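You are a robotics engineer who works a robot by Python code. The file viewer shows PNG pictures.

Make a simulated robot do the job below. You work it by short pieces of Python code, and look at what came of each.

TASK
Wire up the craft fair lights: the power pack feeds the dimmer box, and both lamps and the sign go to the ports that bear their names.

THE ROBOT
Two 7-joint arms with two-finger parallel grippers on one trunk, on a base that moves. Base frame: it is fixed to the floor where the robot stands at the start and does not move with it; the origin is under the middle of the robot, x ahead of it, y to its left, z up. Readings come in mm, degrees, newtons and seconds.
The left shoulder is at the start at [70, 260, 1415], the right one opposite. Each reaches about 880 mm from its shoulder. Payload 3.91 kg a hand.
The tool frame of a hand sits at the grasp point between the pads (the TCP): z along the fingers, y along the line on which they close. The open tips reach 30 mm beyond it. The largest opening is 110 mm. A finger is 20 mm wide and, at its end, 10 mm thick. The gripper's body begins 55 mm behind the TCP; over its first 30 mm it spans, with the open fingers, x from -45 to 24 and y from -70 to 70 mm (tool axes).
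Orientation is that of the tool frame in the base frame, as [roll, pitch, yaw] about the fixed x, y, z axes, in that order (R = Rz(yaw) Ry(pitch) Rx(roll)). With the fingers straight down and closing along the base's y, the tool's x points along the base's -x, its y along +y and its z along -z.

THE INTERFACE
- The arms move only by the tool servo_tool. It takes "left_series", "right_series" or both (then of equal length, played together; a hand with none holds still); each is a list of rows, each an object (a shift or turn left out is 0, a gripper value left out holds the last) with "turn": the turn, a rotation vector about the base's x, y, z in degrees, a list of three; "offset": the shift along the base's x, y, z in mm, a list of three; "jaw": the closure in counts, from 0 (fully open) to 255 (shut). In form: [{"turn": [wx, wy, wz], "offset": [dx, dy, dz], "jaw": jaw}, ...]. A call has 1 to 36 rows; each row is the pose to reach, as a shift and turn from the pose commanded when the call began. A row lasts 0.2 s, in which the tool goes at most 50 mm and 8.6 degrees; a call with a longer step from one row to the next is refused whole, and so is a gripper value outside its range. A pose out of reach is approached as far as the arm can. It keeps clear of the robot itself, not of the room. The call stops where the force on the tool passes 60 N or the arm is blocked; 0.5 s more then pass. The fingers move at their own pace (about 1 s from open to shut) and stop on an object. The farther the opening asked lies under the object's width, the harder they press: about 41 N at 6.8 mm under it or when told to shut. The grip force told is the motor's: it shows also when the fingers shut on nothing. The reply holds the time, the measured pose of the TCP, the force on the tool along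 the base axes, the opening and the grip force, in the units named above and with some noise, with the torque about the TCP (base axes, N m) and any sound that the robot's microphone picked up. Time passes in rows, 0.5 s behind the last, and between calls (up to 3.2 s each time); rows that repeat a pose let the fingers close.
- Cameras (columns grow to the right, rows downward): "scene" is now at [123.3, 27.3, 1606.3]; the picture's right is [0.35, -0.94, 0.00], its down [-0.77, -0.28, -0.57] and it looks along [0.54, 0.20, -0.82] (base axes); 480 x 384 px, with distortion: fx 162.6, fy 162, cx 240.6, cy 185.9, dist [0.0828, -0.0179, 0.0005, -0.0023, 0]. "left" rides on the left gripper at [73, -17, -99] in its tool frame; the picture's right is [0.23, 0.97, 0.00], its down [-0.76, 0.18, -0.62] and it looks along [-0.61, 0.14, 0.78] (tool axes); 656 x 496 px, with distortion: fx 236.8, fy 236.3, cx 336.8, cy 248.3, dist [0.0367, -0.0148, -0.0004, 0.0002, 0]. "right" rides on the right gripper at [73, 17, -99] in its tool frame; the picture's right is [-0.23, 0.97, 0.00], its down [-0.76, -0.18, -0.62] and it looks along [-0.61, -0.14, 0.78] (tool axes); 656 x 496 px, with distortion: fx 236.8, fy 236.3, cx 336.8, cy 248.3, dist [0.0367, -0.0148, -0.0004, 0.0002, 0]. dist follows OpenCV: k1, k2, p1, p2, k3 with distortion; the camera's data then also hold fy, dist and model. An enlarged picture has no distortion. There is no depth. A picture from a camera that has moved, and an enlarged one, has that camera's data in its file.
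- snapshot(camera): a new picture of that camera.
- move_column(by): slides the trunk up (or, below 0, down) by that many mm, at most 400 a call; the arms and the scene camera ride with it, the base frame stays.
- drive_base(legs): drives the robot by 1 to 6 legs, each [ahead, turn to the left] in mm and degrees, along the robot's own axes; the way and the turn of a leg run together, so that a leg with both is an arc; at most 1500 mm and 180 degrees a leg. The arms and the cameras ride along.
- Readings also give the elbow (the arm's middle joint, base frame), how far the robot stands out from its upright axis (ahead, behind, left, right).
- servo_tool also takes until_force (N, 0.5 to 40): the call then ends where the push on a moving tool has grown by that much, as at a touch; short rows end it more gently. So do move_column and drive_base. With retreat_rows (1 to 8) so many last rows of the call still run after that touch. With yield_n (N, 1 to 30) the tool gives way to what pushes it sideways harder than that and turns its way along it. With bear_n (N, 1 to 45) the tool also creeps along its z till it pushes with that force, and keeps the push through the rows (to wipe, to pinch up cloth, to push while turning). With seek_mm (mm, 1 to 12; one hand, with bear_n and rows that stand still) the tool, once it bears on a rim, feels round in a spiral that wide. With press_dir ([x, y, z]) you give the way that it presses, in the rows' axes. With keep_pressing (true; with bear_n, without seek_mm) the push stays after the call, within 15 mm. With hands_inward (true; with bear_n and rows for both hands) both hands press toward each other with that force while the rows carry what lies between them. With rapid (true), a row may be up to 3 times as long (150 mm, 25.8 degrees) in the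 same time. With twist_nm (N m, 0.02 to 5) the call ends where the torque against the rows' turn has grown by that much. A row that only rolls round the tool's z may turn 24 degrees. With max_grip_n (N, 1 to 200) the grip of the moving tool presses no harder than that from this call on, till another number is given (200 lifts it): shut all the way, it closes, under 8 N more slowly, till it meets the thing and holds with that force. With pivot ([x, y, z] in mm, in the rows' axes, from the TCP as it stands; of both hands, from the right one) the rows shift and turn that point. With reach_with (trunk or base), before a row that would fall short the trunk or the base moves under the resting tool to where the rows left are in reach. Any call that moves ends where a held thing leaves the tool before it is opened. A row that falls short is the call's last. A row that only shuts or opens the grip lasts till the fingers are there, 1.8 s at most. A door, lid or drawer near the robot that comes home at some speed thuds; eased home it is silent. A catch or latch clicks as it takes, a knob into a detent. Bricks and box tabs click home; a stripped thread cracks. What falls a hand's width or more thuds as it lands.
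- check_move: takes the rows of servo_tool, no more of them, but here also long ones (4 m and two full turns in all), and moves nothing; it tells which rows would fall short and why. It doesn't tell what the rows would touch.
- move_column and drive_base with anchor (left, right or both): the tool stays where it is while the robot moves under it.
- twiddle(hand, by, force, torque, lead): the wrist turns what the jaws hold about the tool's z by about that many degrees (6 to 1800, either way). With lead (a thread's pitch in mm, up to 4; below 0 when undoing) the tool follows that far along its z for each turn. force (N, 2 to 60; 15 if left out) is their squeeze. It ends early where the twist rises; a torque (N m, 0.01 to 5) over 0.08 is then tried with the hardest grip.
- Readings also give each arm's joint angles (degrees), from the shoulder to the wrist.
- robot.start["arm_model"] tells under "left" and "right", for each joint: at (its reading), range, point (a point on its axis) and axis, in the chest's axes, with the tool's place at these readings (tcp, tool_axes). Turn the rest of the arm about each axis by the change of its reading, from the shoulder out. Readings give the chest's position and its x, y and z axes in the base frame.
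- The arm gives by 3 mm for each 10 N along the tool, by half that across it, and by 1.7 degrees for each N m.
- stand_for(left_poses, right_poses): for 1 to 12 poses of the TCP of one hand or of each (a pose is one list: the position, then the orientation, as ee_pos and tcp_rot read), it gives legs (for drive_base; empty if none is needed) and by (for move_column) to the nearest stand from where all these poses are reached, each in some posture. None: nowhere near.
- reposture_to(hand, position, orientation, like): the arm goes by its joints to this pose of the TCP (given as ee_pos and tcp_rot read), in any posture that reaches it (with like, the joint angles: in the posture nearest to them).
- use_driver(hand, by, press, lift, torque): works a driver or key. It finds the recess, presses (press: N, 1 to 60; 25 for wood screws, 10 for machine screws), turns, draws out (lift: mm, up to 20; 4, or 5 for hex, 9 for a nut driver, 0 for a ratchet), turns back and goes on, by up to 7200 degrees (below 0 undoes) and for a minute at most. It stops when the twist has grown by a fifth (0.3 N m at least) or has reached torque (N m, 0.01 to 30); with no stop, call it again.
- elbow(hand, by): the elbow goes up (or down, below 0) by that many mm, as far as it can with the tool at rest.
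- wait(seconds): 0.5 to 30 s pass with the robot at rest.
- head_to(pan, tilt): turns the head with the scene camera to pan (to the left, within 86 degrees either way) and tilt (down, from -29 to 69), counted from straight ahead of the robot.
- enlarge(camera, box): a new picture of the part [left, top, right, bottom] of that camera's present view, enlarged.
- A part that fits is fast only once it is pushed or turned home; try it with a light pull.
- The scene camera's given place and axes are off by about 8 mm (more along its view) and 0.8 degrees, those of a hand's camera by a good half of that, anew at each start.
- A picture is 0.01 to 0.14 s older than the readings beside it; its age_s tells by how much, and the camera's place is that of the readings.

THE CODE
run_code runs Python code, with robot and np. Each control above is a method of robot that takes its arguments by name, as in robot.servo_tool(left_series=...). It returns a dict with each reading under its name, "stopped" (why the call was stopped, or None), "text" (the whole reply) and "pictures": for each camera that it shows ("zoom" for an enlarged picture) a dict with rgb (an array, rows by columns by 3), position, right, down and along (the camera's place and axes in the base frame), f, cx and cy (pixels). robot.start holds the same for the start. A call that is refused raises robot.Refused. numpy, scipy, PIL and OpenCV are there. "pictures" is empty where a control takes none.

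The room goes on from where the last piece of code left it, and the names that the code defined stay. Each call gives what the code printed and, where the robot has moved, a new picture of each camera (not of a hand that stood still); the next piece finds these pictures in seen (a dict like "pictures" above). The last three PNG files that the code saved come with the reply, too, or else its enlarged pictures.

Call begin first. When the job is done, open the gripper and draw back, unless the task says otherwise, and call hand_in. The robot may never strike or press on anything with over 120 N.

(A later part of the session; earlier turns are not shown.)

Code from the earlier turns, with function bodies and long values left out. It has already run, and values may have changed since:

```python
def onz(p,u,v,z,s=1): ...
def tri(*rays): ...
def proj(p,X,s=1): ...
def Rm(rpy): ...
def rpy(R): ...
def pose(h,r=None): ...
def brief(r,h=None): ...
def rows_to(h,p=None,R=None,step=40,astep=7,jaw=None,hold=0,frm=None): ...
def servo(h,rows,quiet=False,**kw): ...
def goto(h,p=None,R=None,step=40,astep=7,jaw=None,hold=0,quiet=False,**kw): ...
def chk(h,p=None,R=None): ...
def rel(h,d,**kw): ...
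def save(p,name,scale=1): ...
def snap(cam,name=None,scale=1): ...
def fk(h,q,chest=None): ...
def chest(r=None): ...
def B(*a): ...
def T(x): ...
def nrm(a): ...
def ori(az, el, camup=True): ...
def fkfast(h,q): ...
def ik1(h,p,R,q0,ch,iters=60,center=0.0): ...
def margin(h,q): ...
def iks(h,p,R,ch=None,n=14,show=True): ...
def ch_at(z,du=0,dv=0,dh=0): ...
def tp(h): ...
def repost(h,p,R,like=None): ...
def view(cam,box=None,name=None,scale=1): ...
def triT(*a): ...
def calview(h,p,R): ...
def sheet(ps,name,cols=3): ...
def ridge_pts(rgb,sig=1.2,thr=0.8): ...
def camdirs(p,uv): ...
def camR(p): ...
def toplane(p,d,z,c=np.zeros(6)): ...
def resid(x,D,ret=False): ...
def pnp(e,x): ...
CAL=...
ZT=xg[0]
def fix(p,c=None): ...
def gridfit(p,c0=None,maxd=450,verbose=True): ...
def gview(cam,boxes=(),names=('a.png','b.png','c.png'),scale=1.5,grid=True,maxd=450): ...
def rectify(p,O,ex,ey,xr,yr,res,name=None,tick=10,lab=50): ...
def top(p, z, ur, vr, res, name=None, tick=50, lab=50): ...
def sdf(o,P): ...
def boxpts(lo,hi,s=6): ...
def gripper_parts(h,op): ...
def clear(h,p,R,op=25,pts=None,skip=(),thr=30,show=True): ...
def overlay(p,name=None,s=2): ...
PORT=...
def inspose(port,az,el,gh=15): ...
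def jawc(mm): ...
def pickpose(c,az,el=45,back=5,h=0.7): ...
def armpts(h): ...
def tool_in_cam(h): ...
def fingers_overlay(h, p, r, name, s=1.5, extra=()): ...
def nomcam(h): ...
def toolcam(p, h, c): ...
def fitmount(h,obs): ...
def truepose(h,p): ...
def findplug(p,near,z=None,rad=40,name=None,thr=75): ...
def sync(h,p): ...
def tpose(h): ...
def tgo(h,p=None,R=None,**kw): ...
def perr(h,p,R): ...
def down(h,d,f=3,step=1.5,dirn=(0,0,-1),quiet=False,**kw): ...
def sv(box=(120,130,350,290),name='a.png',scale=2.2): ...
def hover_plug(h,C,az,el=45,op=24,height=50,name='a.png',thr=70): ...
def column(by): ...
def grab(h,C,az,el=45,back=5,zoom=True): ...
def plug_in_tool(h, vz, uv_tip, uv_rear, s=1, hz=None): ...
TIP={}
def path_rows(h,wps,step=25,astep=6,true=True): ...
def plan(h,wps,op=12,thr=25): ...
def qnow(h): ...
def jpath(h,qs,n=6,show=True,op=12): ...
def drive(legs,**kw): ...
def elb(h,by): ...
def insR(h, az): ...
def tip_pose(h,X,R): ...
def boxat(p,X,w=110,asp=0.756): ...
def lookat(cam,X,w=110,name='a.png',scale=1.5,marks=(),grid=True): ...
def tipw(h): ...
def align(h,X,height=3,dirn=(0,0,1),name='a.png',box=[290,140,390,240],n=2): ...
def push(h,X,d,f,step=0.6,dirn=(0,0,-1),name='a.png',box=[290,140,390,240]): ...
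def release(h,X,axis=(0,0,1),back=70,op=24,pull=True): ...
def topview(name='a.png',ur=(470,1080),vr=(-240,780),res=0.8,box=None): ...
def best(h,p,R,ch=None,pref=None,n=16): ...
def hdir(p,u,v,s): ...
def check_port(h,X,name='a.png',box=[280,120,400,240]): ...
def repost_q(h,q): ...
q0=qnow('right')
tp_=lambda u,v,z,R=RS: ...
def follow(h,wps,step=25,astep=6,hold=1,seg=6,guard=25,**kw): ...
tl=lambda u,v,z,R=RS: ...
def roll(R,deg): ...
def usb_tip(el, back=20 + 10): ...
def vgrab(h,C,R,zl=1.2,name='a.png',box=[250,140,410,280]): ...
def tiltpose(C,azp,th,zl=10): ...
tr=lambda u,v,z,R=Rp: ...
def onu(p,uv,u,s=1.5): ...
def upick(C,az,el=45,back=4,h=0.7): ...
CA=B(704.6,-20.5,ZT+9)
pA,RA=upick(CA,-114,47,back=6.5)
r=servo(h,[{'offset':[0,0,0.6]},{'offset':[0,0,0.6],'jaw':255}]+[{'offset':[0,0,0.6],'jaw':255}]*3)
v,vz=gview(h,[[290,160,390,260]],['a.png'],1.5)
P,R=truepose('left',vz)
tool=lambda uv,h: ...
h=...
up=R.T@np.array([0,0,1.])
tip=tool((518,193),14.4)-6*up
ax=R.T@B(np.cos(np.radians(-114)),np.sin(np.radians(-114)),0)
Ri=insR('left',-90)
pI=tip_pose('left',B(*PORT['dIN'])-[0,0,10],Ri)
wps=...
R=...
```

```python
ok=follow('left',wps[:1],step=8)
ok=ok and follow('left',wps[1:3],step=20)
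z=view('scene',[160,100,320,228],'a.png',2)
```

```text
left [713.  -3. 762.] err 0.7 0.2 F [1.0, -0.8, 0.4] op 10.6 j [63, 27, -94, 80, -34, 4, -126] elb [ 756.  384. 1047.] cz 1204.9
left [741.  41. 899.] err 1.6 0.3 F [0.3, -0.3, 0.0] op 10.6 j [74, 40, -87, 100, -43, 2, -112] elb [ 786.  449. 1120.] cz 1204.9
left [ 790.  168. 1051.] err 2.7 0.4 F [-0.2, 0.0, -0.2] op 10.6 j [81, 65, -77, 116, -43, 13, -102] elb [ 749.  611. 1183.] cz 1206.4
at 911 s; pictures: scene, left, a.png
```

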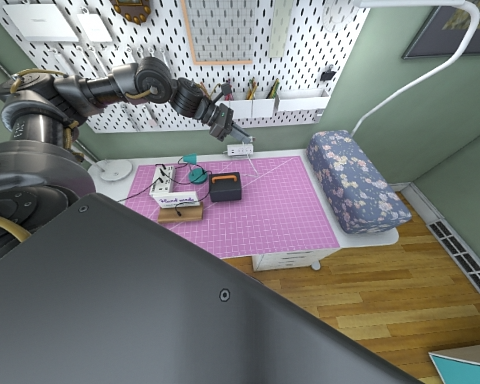

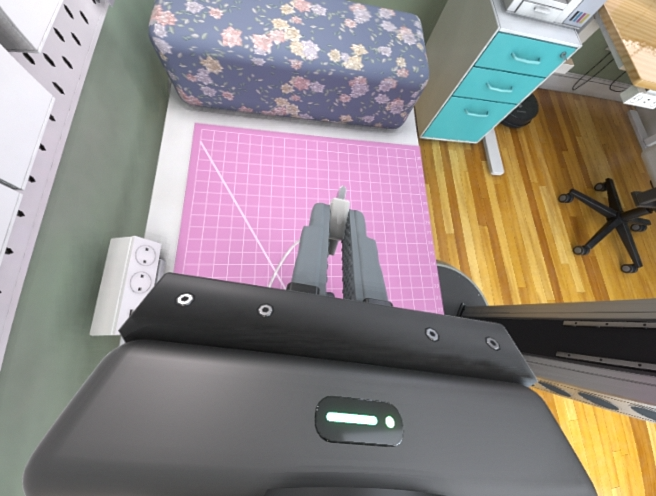

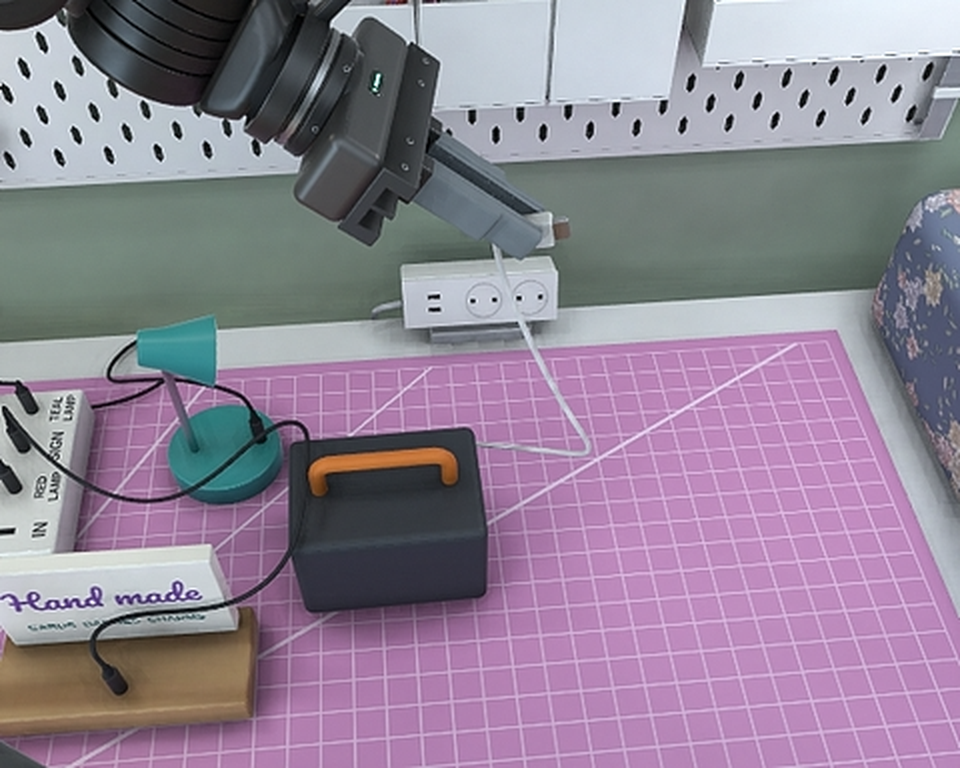

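```python
ok=follow('left',wps[3:4],step=18)
z=view('scene',[130,80,290,208],'a.png',1.5)
ok=ok and follow('left',wps[4:5],step=18)
z=view('scene',[120,90,280,218],'b.png',2)
```

```text
left [ 811.  329. 1089.] err 2.2 0.4 F [-0.1, -0.3, -0.5] op 10.6 j [78, 90, -73, 116, -39, 32, -108] elb [ 645.  735. 1211.] cz 1207.7
left [ 814.  480. 1040.] err 0.9 0.3 F [0.7, -0.7, -0.6] op 10.6 j [75, 105, -80, 108, -42, 42, -125] elb [ 564.  779. 1228.] cz 1204.9
at 917 s; pictures: scene, left, a.png, b.png
```

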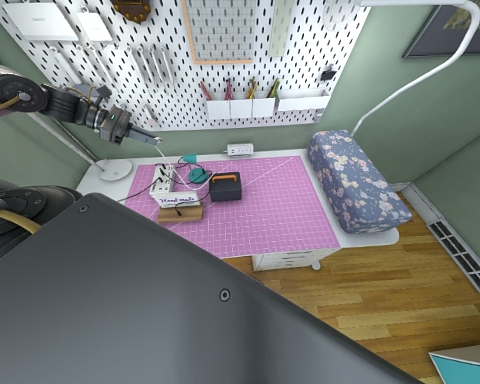

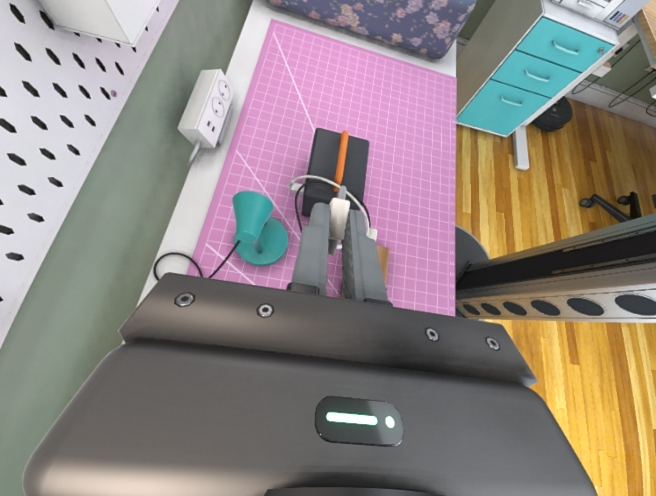

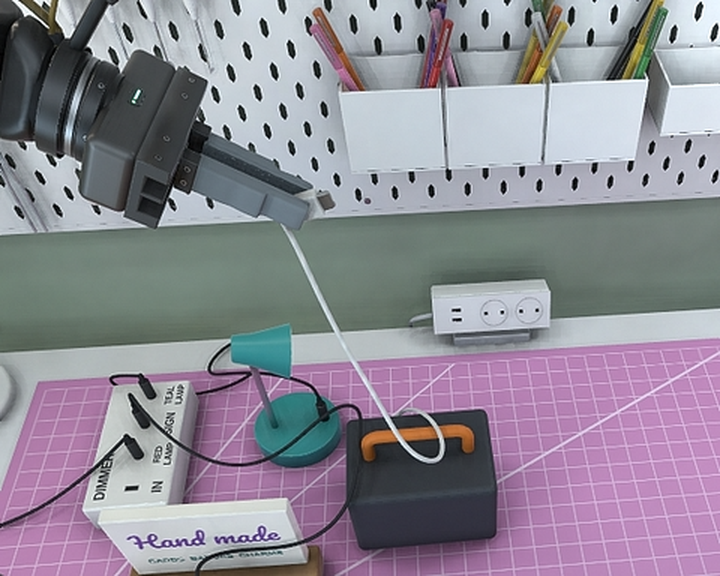

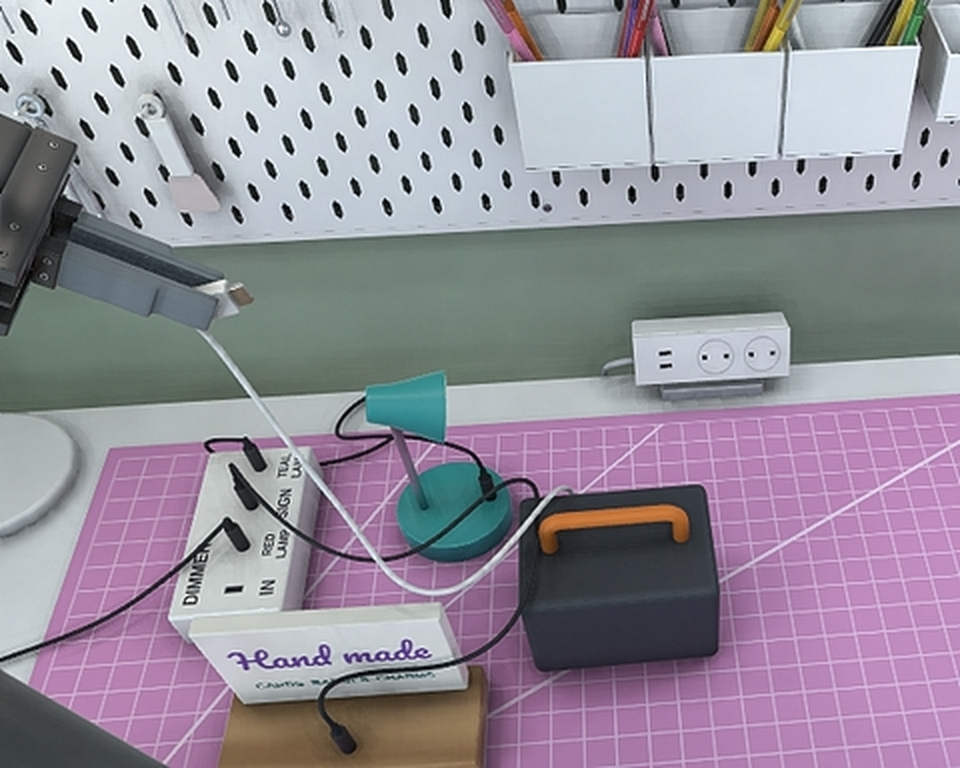

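```python
R0=ori(-88,43,True);p0=B(835,610,930)
ok=follow('left',[(p0,R0)],step=18)
z=view('scene',[110,110,270,238],'a.png',2)
plan('left',[(p0,roll(R0,-60)),(p0,roll(R0,-120)),(p0,roll(R0,-172))],op=11,thr=50)
```

```text
left [833. 610. 929.] err 2.7 0.2 F [-0.3, -0.3, -0.2] op 10.6 j [62, 102, -89, 85, -41, 50, -148] elb [ 580.  772. 1225.] cz 1200.5
every row is in reach
  path clear [] of 29
at 921 s; pictures: scene, left, a.png
```

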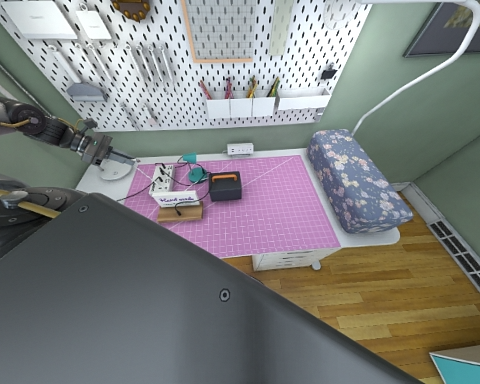

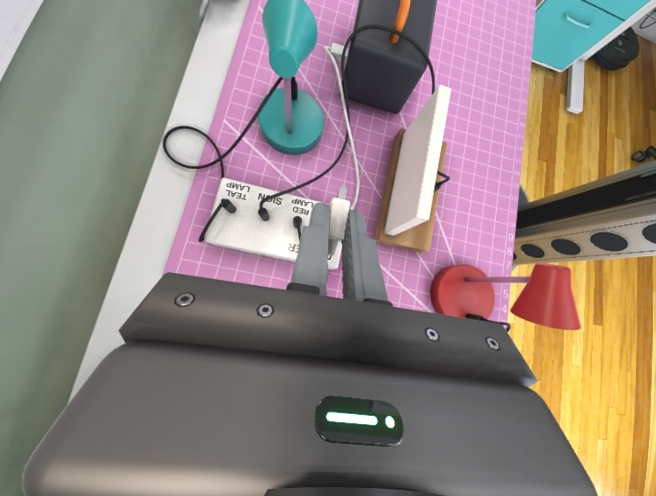

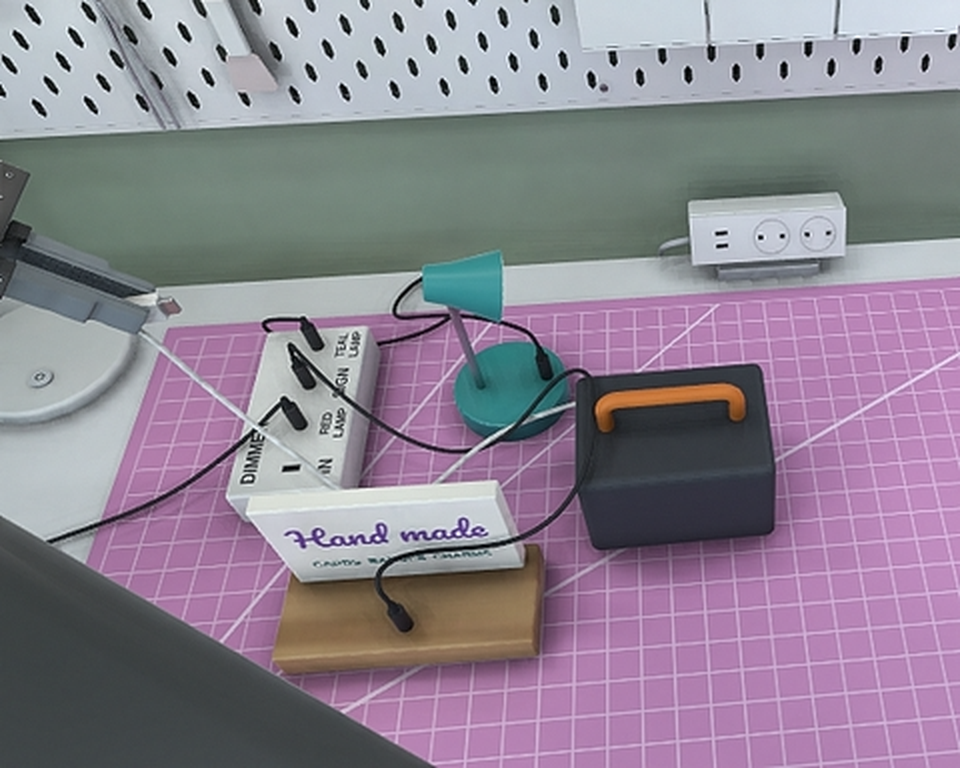

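```python
ok=follow('left',[(p0,roll(R0,-60)),(p0,roll(R0,-120)),(p0,roll(R0,-172))],astep=8)
z=view('scene',[110,110,270,238],'a.png',2)
Ri=insR('left',-90.3);XI=B(*PORT['dIN'])
wps=[tl(826,575,820,Ri),tl(824.05,561.25,775,Ri),tl(824.05,561.25,747.2,Ri)]
plan('left',wps,op=11,thr=40)
```

```text
left [836. 611. 929.] err 1.5 0.3 F [-1.1, -0.6, -0.3] op 11.0 j [69, 101, -92, 83, -47, 50, -91] elb [ 588.  773. 1215.] cz 1200.5
left [836. 611. 932.] err 2.1 0.2 F [-0.1, 1.1, 0.2] op 11.0 j [82, 102, -100, 83, -54, 48, -35] elb [ 582.  775. 1200.] cz 1201.9
left [836. 610. 929.] err 1.4 0.3 F [-0.7, 0.3, 0.6] op 11.0 j [88, 101, -104, 82, -57, 47, 16] elb [ 584.  775. 1199.] cz 1201.9
every row is in reach
  path clear [((27.9, 8), ('finger', 'dimmer'))] of 8
at 928 s; pictures: scene, left, a.png
```

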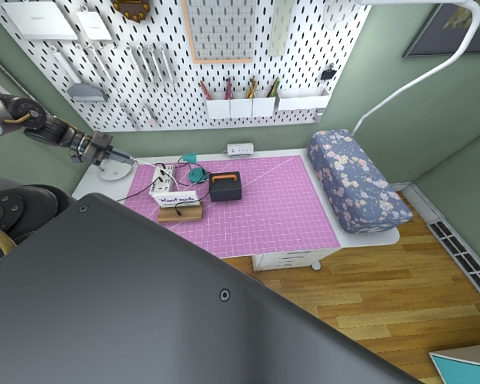

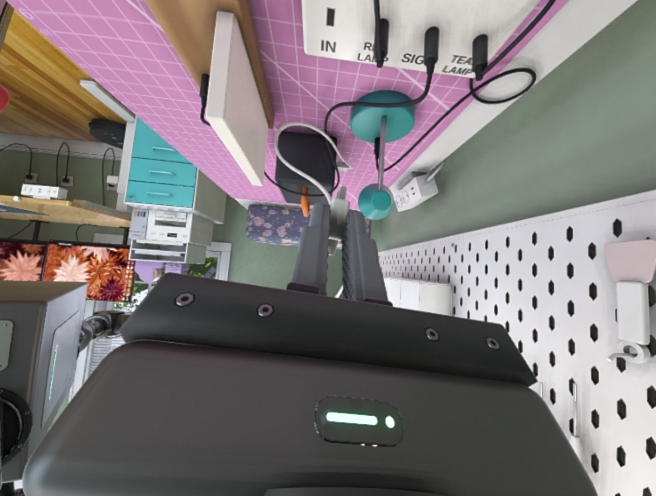

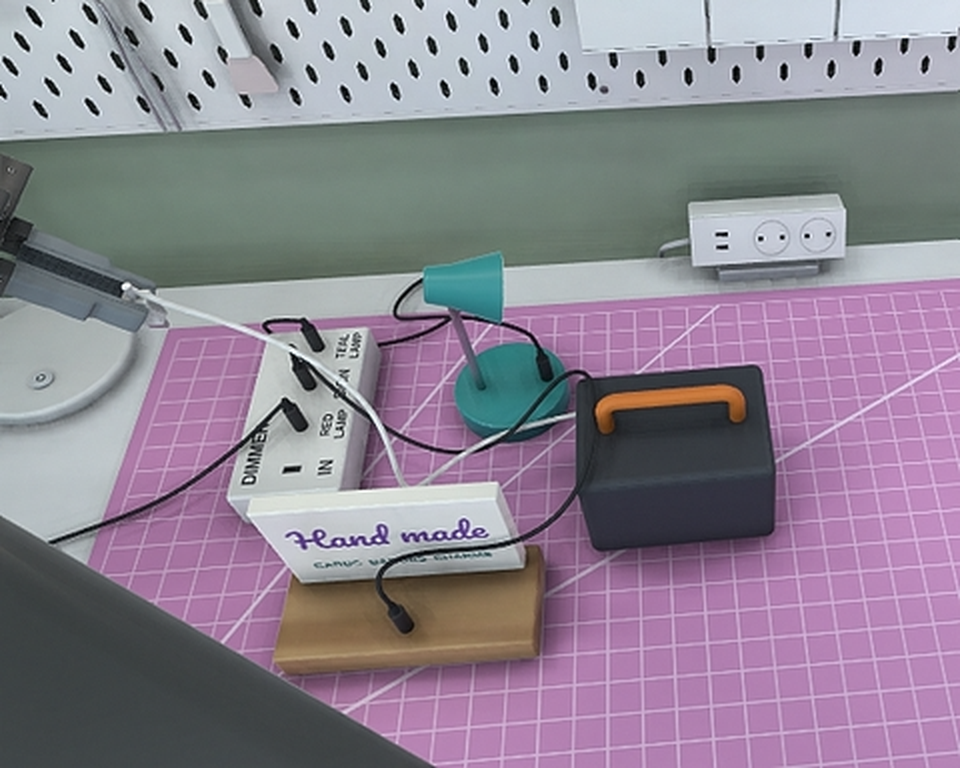

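```python
ok=follow('left',wps[:2],step=15)
v,=gview('left');sync('left',v)
ok=ok and follow('left',wps[2:],step=6,hold=2,until_force=4)
vz=check_port('left',XI,box=[285,130,395,240])
z=view('scene',[120,130,240,226],'b.png',2)
```

```text
left [825. 595. 860.] err 1.4 0.3 F [-0.4, -0.5, 0.0] op 11.0 j [88, 97, -122, 82, -36, 49, 29] elb [ 601.  764. 1187.] cz 1201.9
left [825. 581. 817.] err 1.6 0.4 F [-1.1, 1.3, 0.2] op 10.7 j [86, 93, -134, 81, -16, 48, 38] elb [ 625.  750. 1181.] cz 1201.9
gridfit left [-0.51  0.2  -0.09 -0.04  0.02  0.02] n 484 418 med 0.13
left [822. 583. 788.] err 2.3 0.4 F [0.6, 0.2, -0.4] op 10.7 j [79, 87, -139, 77, 3, 49, 47] elb [ 647.  730. 1172.] cz 1201.9
gridfit left [-0.03 -1.08 -0.46 -0.08 -0.05  0.02] n 636 518 med 0.14
 tip-port [-0.81  0.68 13.54] axis [-0. -0. -1.]
mark [536.1 269.9]
mark [505.4 398.8]
at 932 s; pictures: scene, left, a.png, b.png
```

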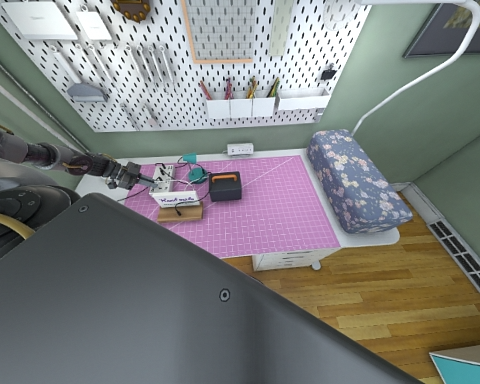

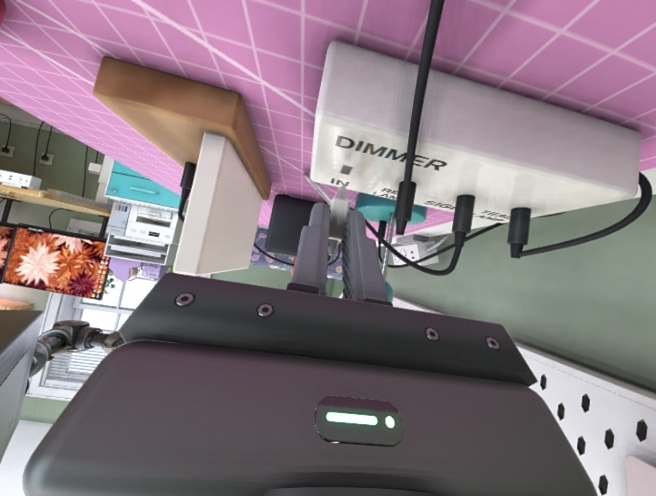

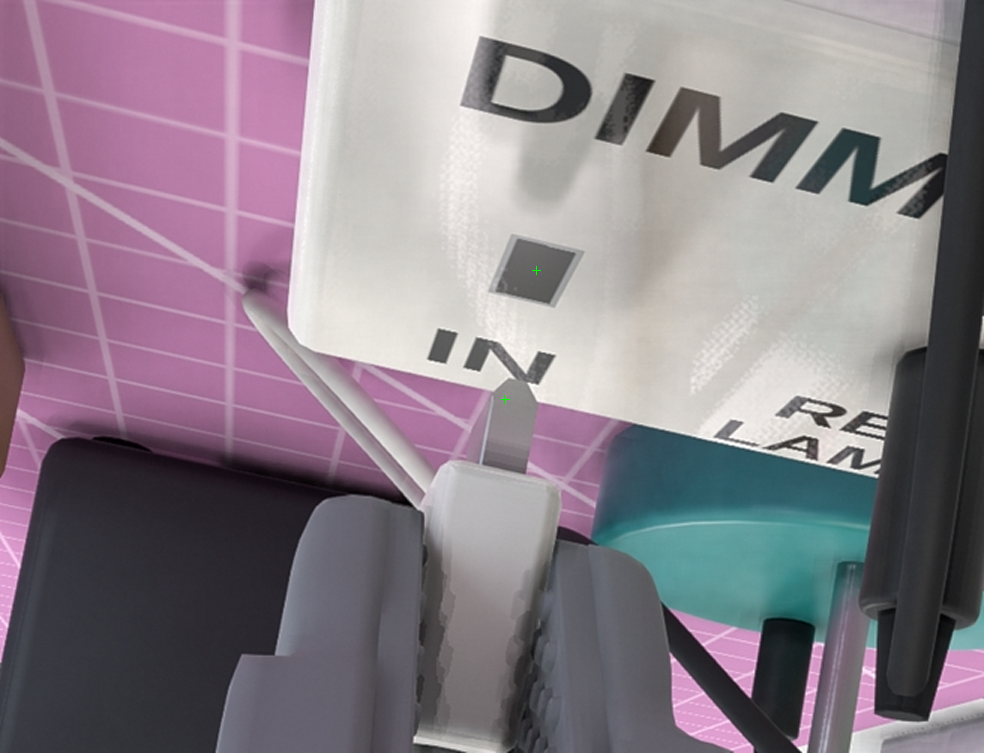

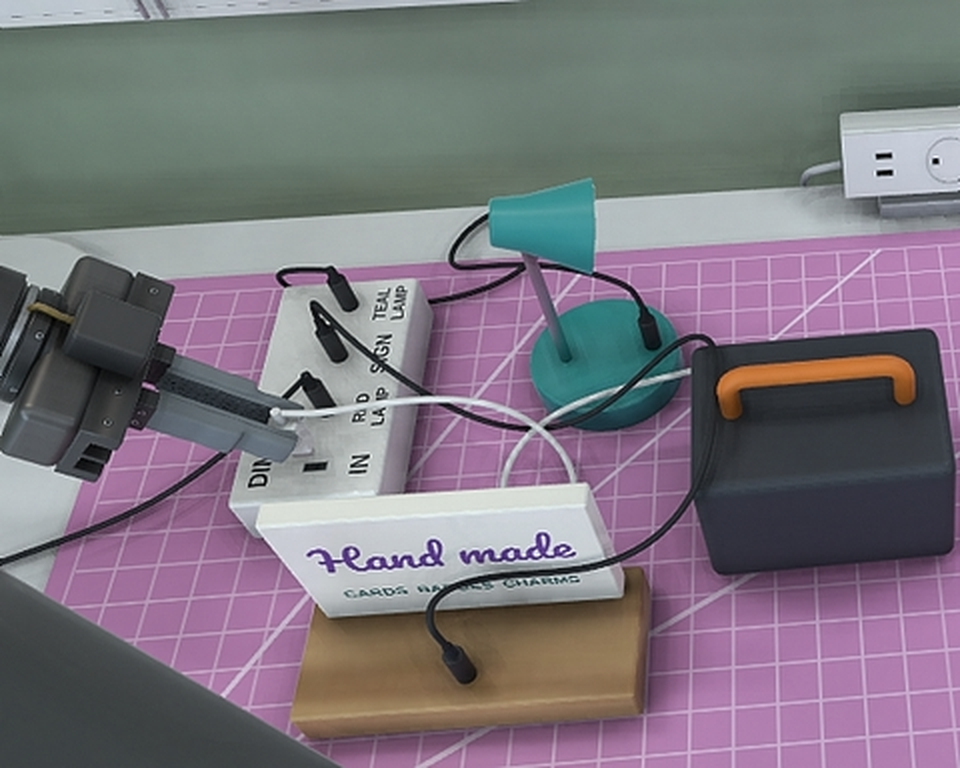

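```python
t,a=tipw('left');print(proj(vz,t+B(0,6,0),1.5))
vz=align('left',XI,2.5,n=4,name='a.png',box=[305,150,380,225])
```

```text
[516.11 379.56]
gridfit left [ 0.65 -0.26 -0.75 -0.08  0.01 -0.08] n 678 531 med 0.13
 tip-port [ 0.96 -0.48  2.93] axis [-0. -0. -1.] [0.8, -0.4, 0.2]
gridfit left [-1.52 -1.27 -0.37 -0.03  0.06  0.11] n 690 517 med 0.13
 tip-port [-0.17  0.74  2.91] axis [-0. -0. -1.] [0.2, 0.4, 0.0]
gridfit left [ 0.46 -0.83  0.1  -0.07 -0.01 -0.01] n 681 594 med 0.14
 tip-port [-0.08 -0.3   2.63] axis [ 0. -0. -1.] [1.4, -0.7, 0.2]
mark [494.9 346.5]
mark [486.1 385.9]
at 935 s; pictures: scene, left, a.png
```

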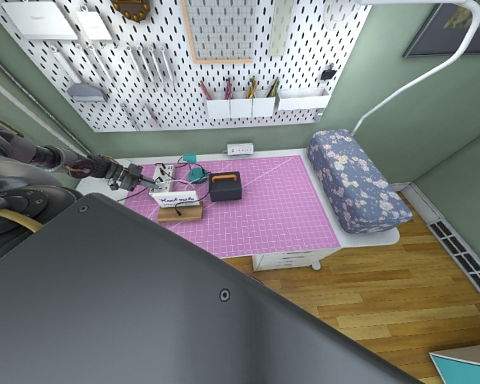

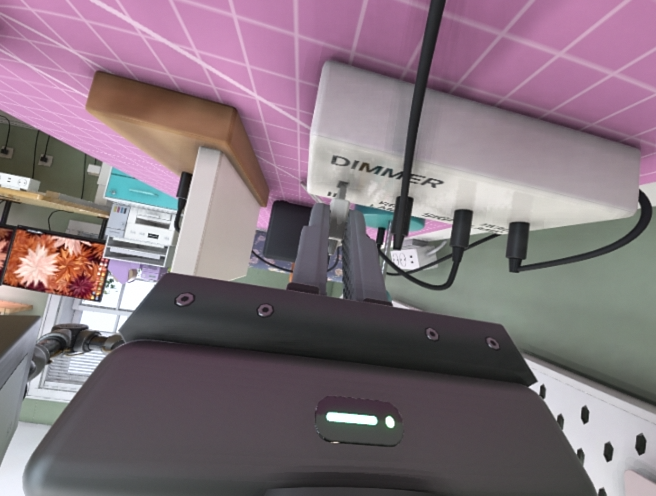

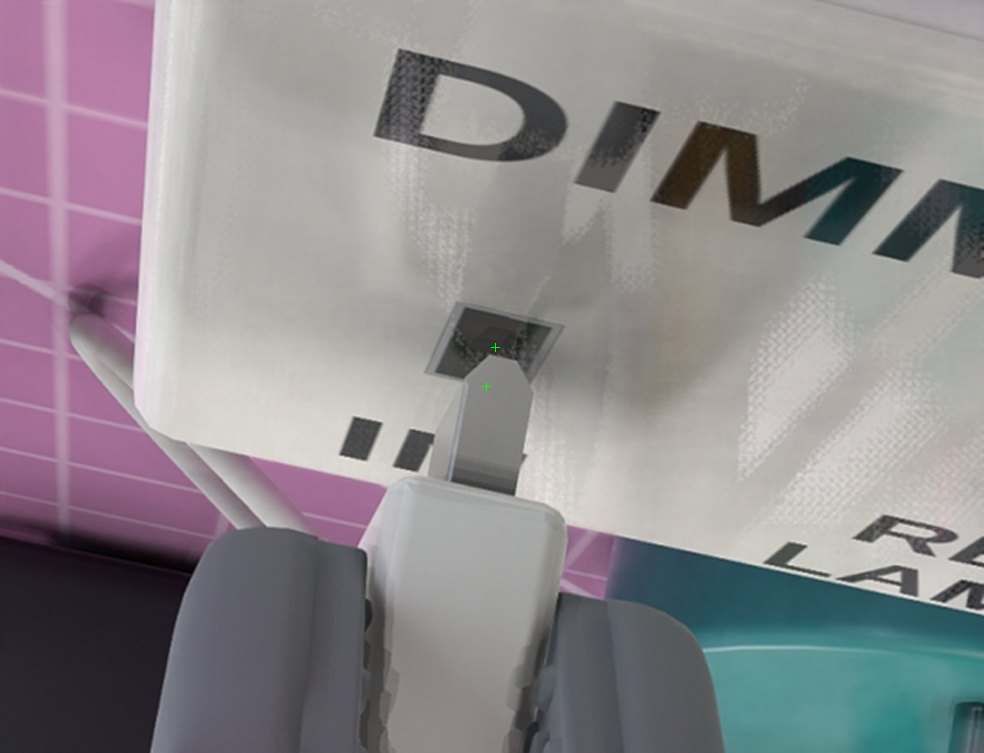

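```python
r=push('left',XI,13,6,name='a.png',box=[305,150,380,225])
```

```text
stopped F [ 0.5 -0.2 -0.2] op 10.7 []
gridfit left [ 0.08 -0.31 -0.74 -0.05  0.    0.04] n 739 550 med 0.13
 tip-port [-0.31  0.24 -3.28] axis [ 0.   -0.01 -1.  ]
at 938 s; pictures: scene, left, a.png
```

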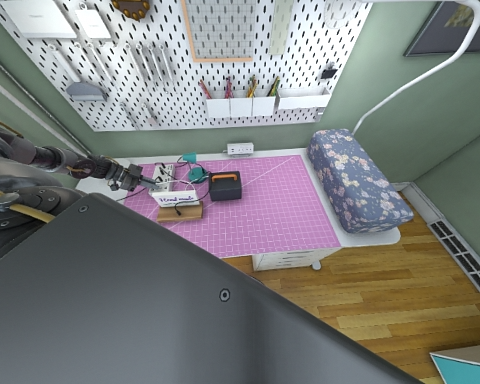

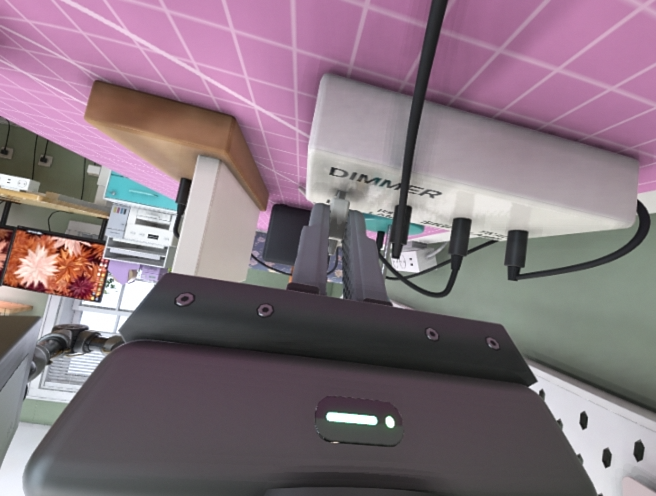

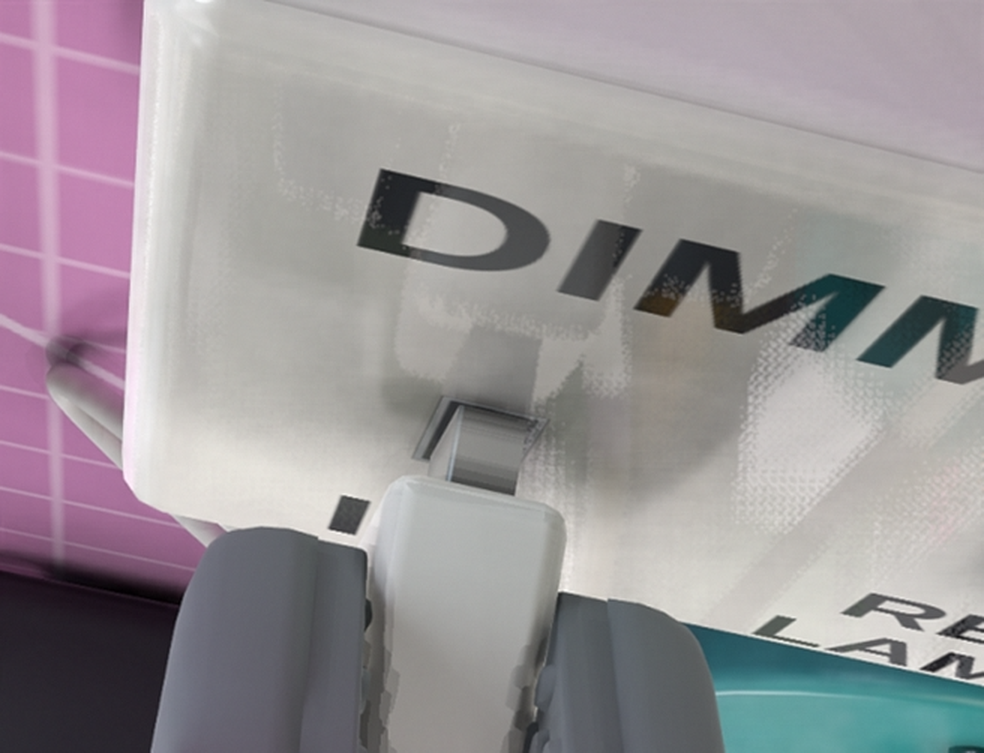

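```python
r=push('left',XI,13,20,name='a.png',box=[305,150,380,225])
```

```text
ran out F [-0.8  0.  18.5] op 10.7 ['heard: snap']
gridfit left [-0.03 -1.14  0.14  0.03  0.03  0.05] n 745 568 med 0.13
 tip-port [-0.26 -0.13 -8.85] axis [ 0.01 -0.01 -1.  ]
at 943 s; pictures: scene, left, a.png
```

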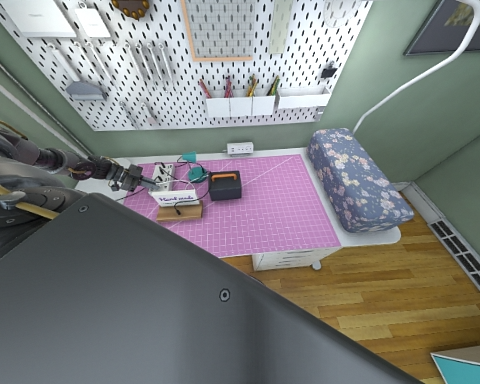

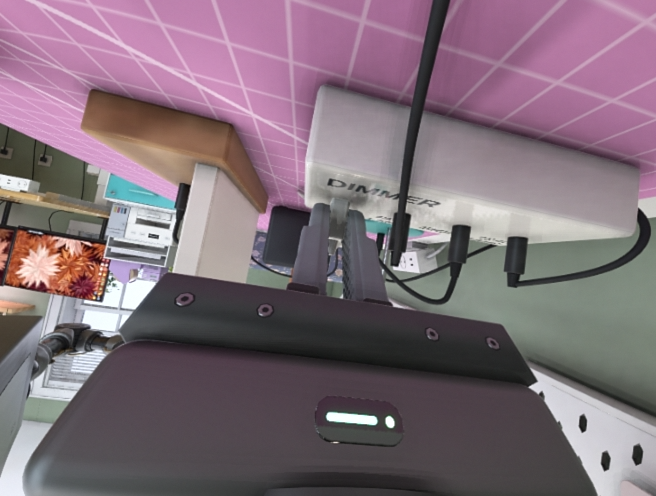

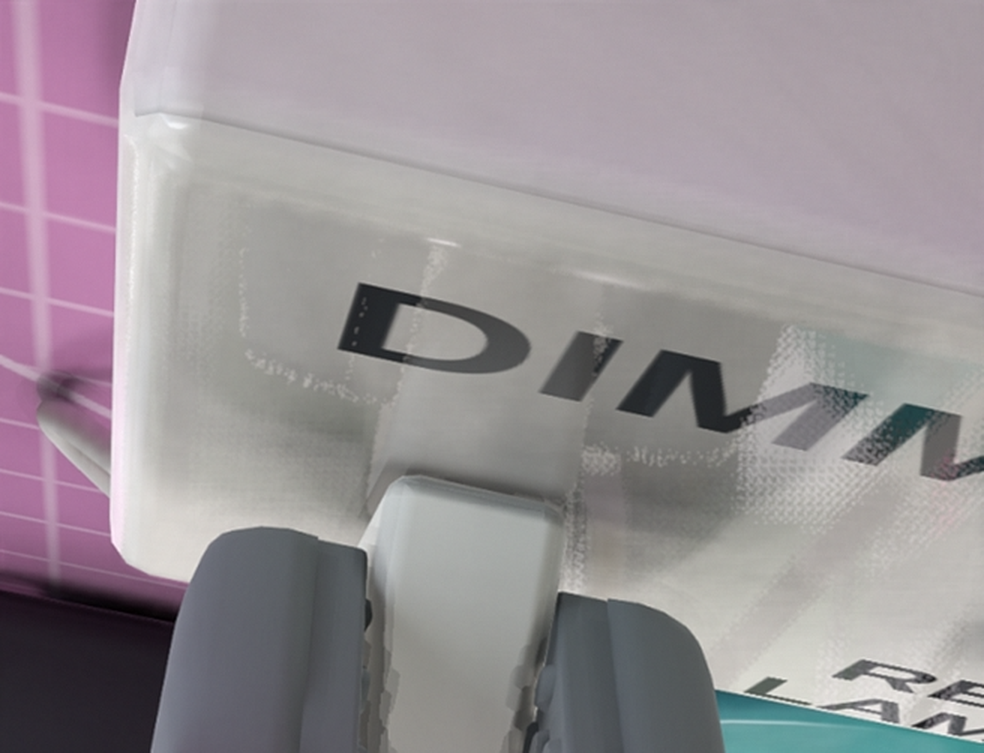

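```python
release('left',XI,op=20,back=60)
v,vz=gview('left',[[270,110,450,250]],['a.png'],1.5);sync('left',v)
print(qnow('left'))
```

```text
eased F [ 2.1 -1.3 -1.8] tip [-0.4 -0.1 -8.8]
pull held [ 0.1  0.1 -0.1] tip [-0.7  0.  -8.8] []
reseat True [-0.9  0.5  1.1] tip [-0.9  0.3 -8.8] []
backed None [-0.5  0.5  0.2] []
gridfit left [ 0.81 -1.11  0.51 -0.05  0.12  0.23] n 771 593 med 0.12
[  66.2   91.1 -122.1   73.4   -5.9   56.1   40.4]
at 953 s; pictures: scene, left, a.png
```

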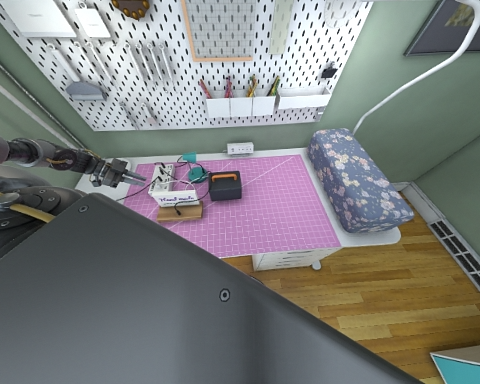

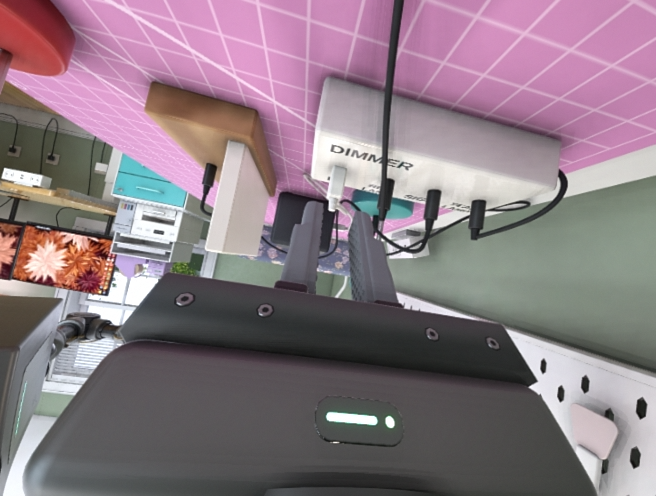

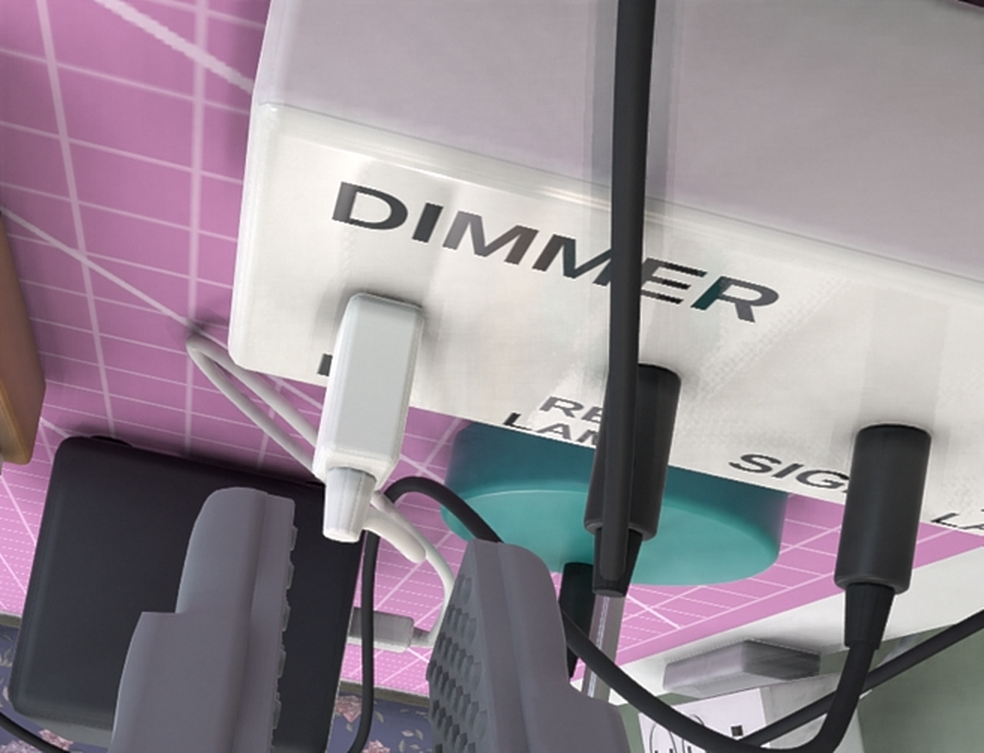

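```python
v,a1,a2=gview('left',[[310,140,510,260],[170,135,260,225]],['a.png','b.png'],1.5)
```

```text
gridfit left [ 0.81 -1.09  0.52 -0.04  0.11  0.23] n 793 595 med 0.12
at 953 s; pictures: a.png, b.png
```

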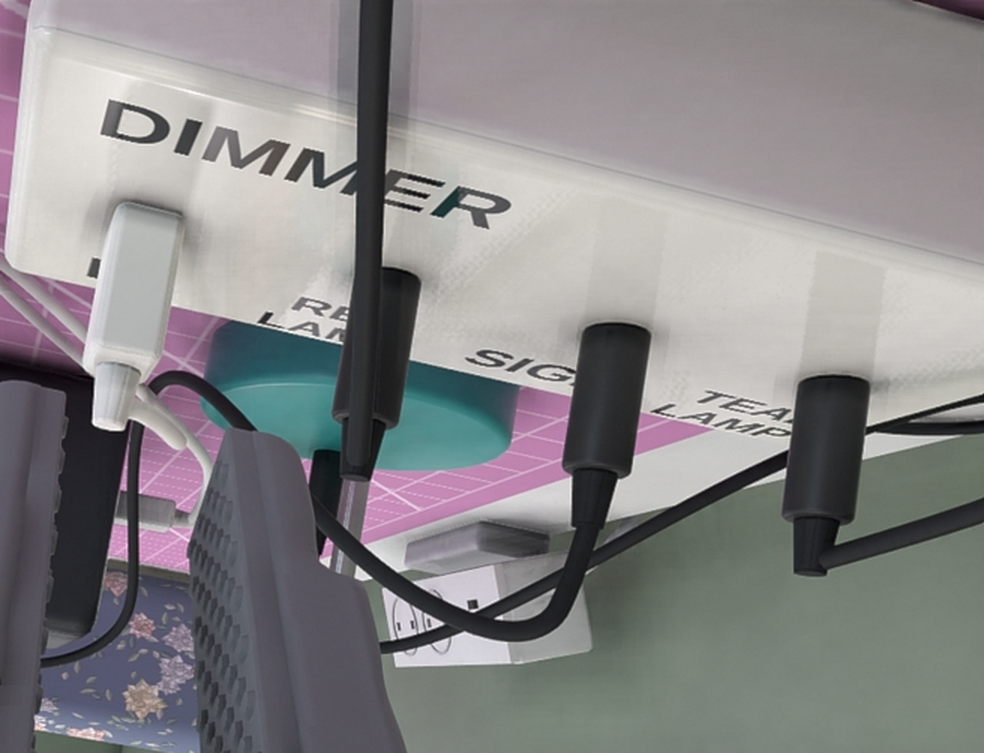

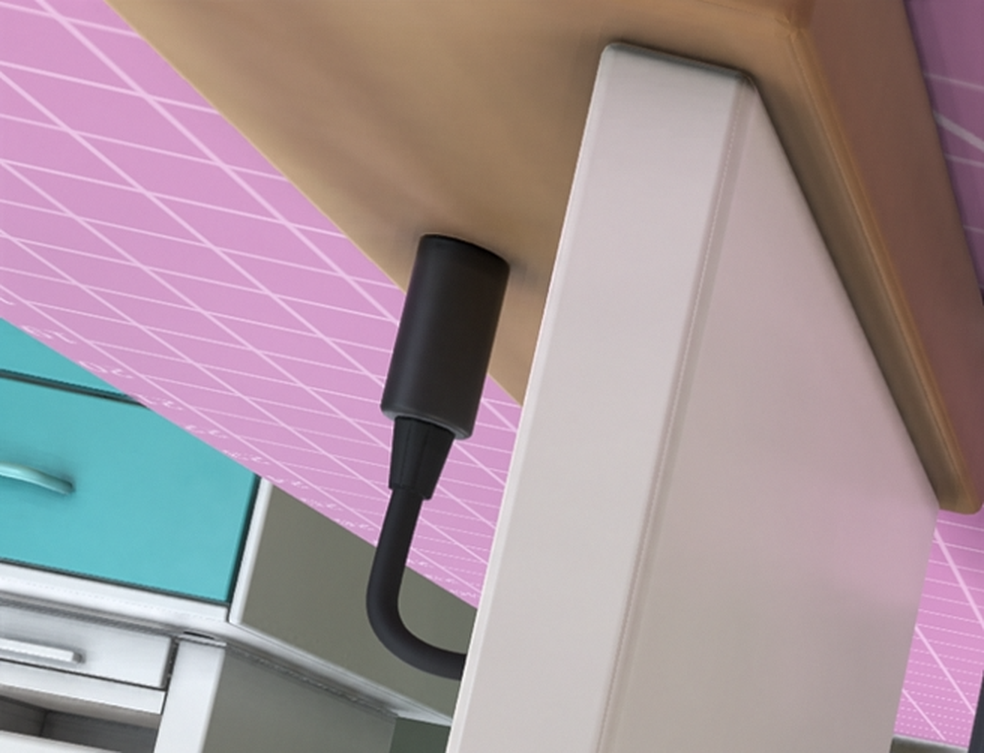

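```python
wps=[(B(830,630,880),ori(-85,48,False)),(B(845,560,930),ori(-80,62,False))]
plan('left',wps,op=20,thr=50)
```

```text
every row is in reach
  path clear [] of 8
at 953 s; pictures: scene
```

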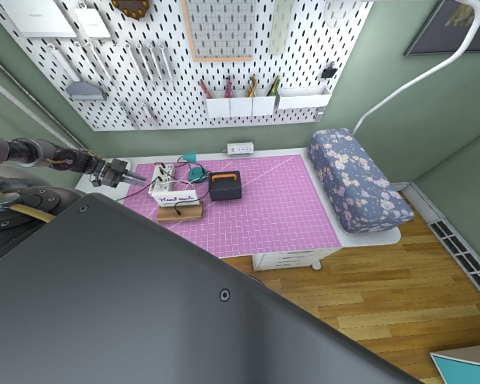

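```python
wps[1]=(B(855,590,930),ori(-85,48,False))
ok=follow('left',wps)
r=servo('left',[{'jaw':jawc(70)},{},{}],quiet=True)
z=lookat('left',B(868,281,735),w=50,name='a.png',scale=1.2)
z=lookat('left',B(918,361,730),w=60,name='b.png',scale=1.2)
```

```text
left [829. 629. 880.] err 1.3 0.4 F [0.4, -0.1, 0.4] op 19.6 j [69, 101, -100, 84, -38, 45, 32] elb [ 584.  776. 1205.] cz 1197.5
left [858. 591. 928.] err 3.4 0.3 F [-0.7, 0.1, 0.0] op 19.6 j [70, 100, -88, 87, -50, 41, 36] elb [ 592.  764. 1208.] cz 1197.5
gridfit left [ 1.33 -0.83 -1.84 -0.1   0.01  0.09] n 285 252 med 0.18
gridfit left [ 1.3  -0.92 -1.84 -0.1   0.01  0.08] n 292 245 med 0.18
at 957 s; pictures: scene, left, a.png, b.png
```

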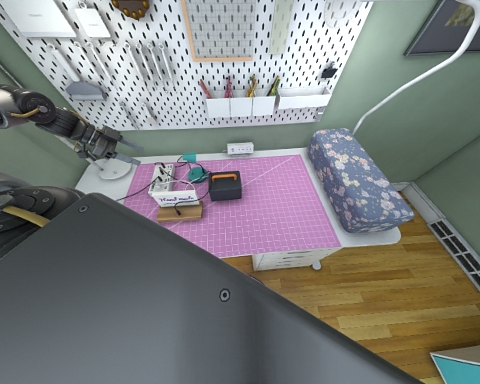

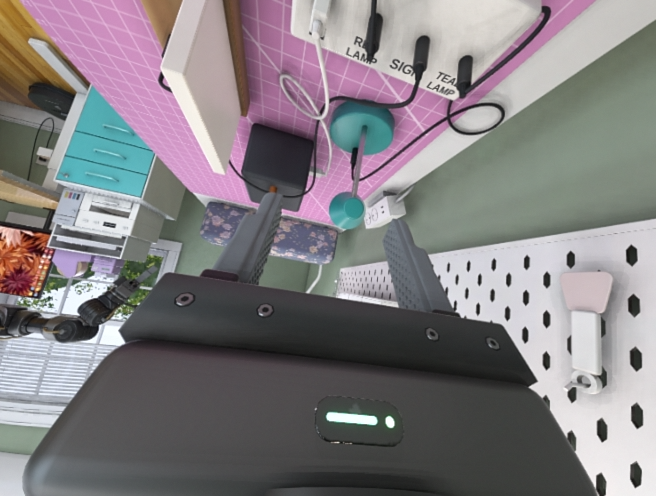

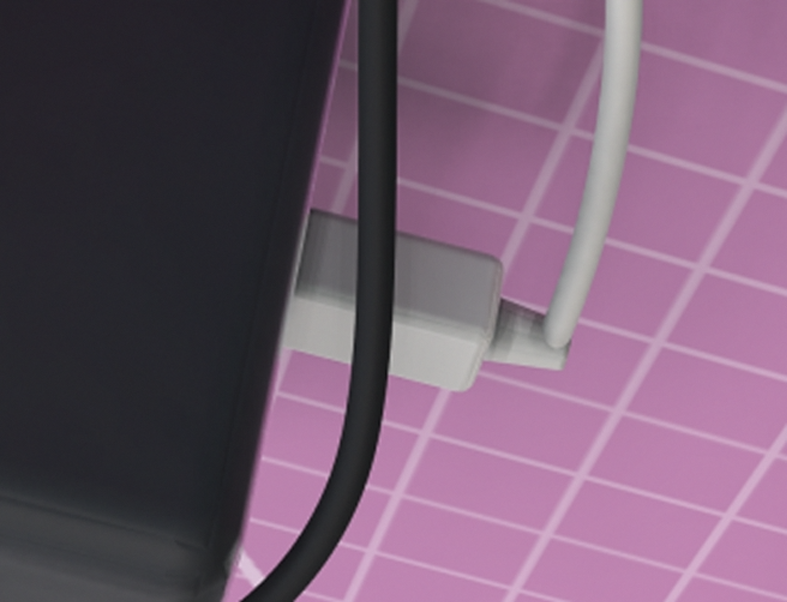

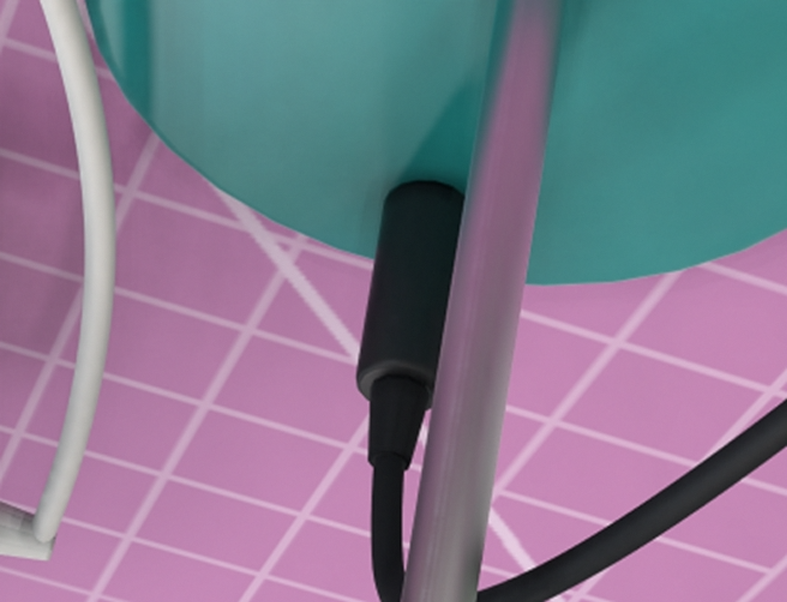

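```python
wps=[(B(760,700,950),ori(-85,75,False)),(B(680,720,960),ori(-85,85,False))]
plan('left',wps,op=70,thr=50)
```

```text
every row is in reach
  path clear [] of 12
at 957 s; pictures: scene
```

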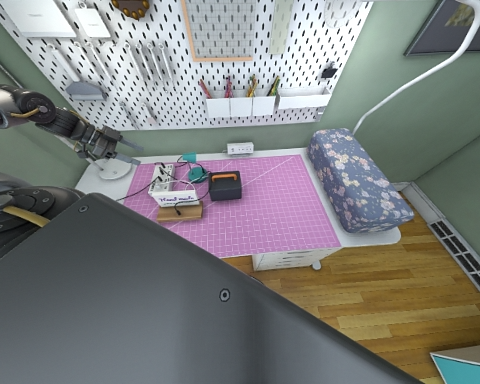

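```python
ok=follow('left',wps)
z=lookat('left',B(581,638,730),w=70,name='a.png',scale=1.2)
zt=topview('b.png',ur=(470,1080),vr=(100,860),res=0.8)
p0_=robot.start['pictures']['scene']
q0=fix(p0_,gridfit(p0_,c0=CAL['scene'],maxd=1500))
top(q0,ZT+3,(470,1080),(100,860),0.8,'c.png')
```

```text
left [757. 700. 953.] err 4.0 0.2 F [-0.1, 0.8, 0.4] op 70.4 j [61, 114, -76, 102, -68, 22, 30] elb [ 518.  789. 1266.] cz 1197.6
left [680. 718. 959.] err 2.5 0.3 F [-0.4, 0.3, -0.7] op 70.4 j [61, 125, -78, 118, -68, 12, 35] elb [ 456.  796. 1292.] cz 1196.1
gridfit left [ 1.22 -4.2  -1.68 -0.37 -0.08 -0.03] n 354 269 med 0.15
gridfit scene [ 0.78 -0.73 -0.89 -0.09 -0.02 -0.  ] n 665 684 med 0.21
Traceback (most recent call last):
  File "code234", line 5, in <module>
    q0=fix(p0_,gridfit(p0_,c0=CAL['scene'],maxd=1500))
               ~~~~~~~^^^^^^^^^^^^^^^^^^^^^^^^^^^^^^^
  File "code22", line 17, in gridfit
    if verbose: print('gridfit',p['cam'],s.x-c0,'n',e['isu'].sum(),(~e['isu']).sum(),'med',np.median(abs(s.fun)).round(2))
                                ~^^^^^^^
KeyError: 'cam'
at 960 s; pictures: scene, left, a.png, b.png
```

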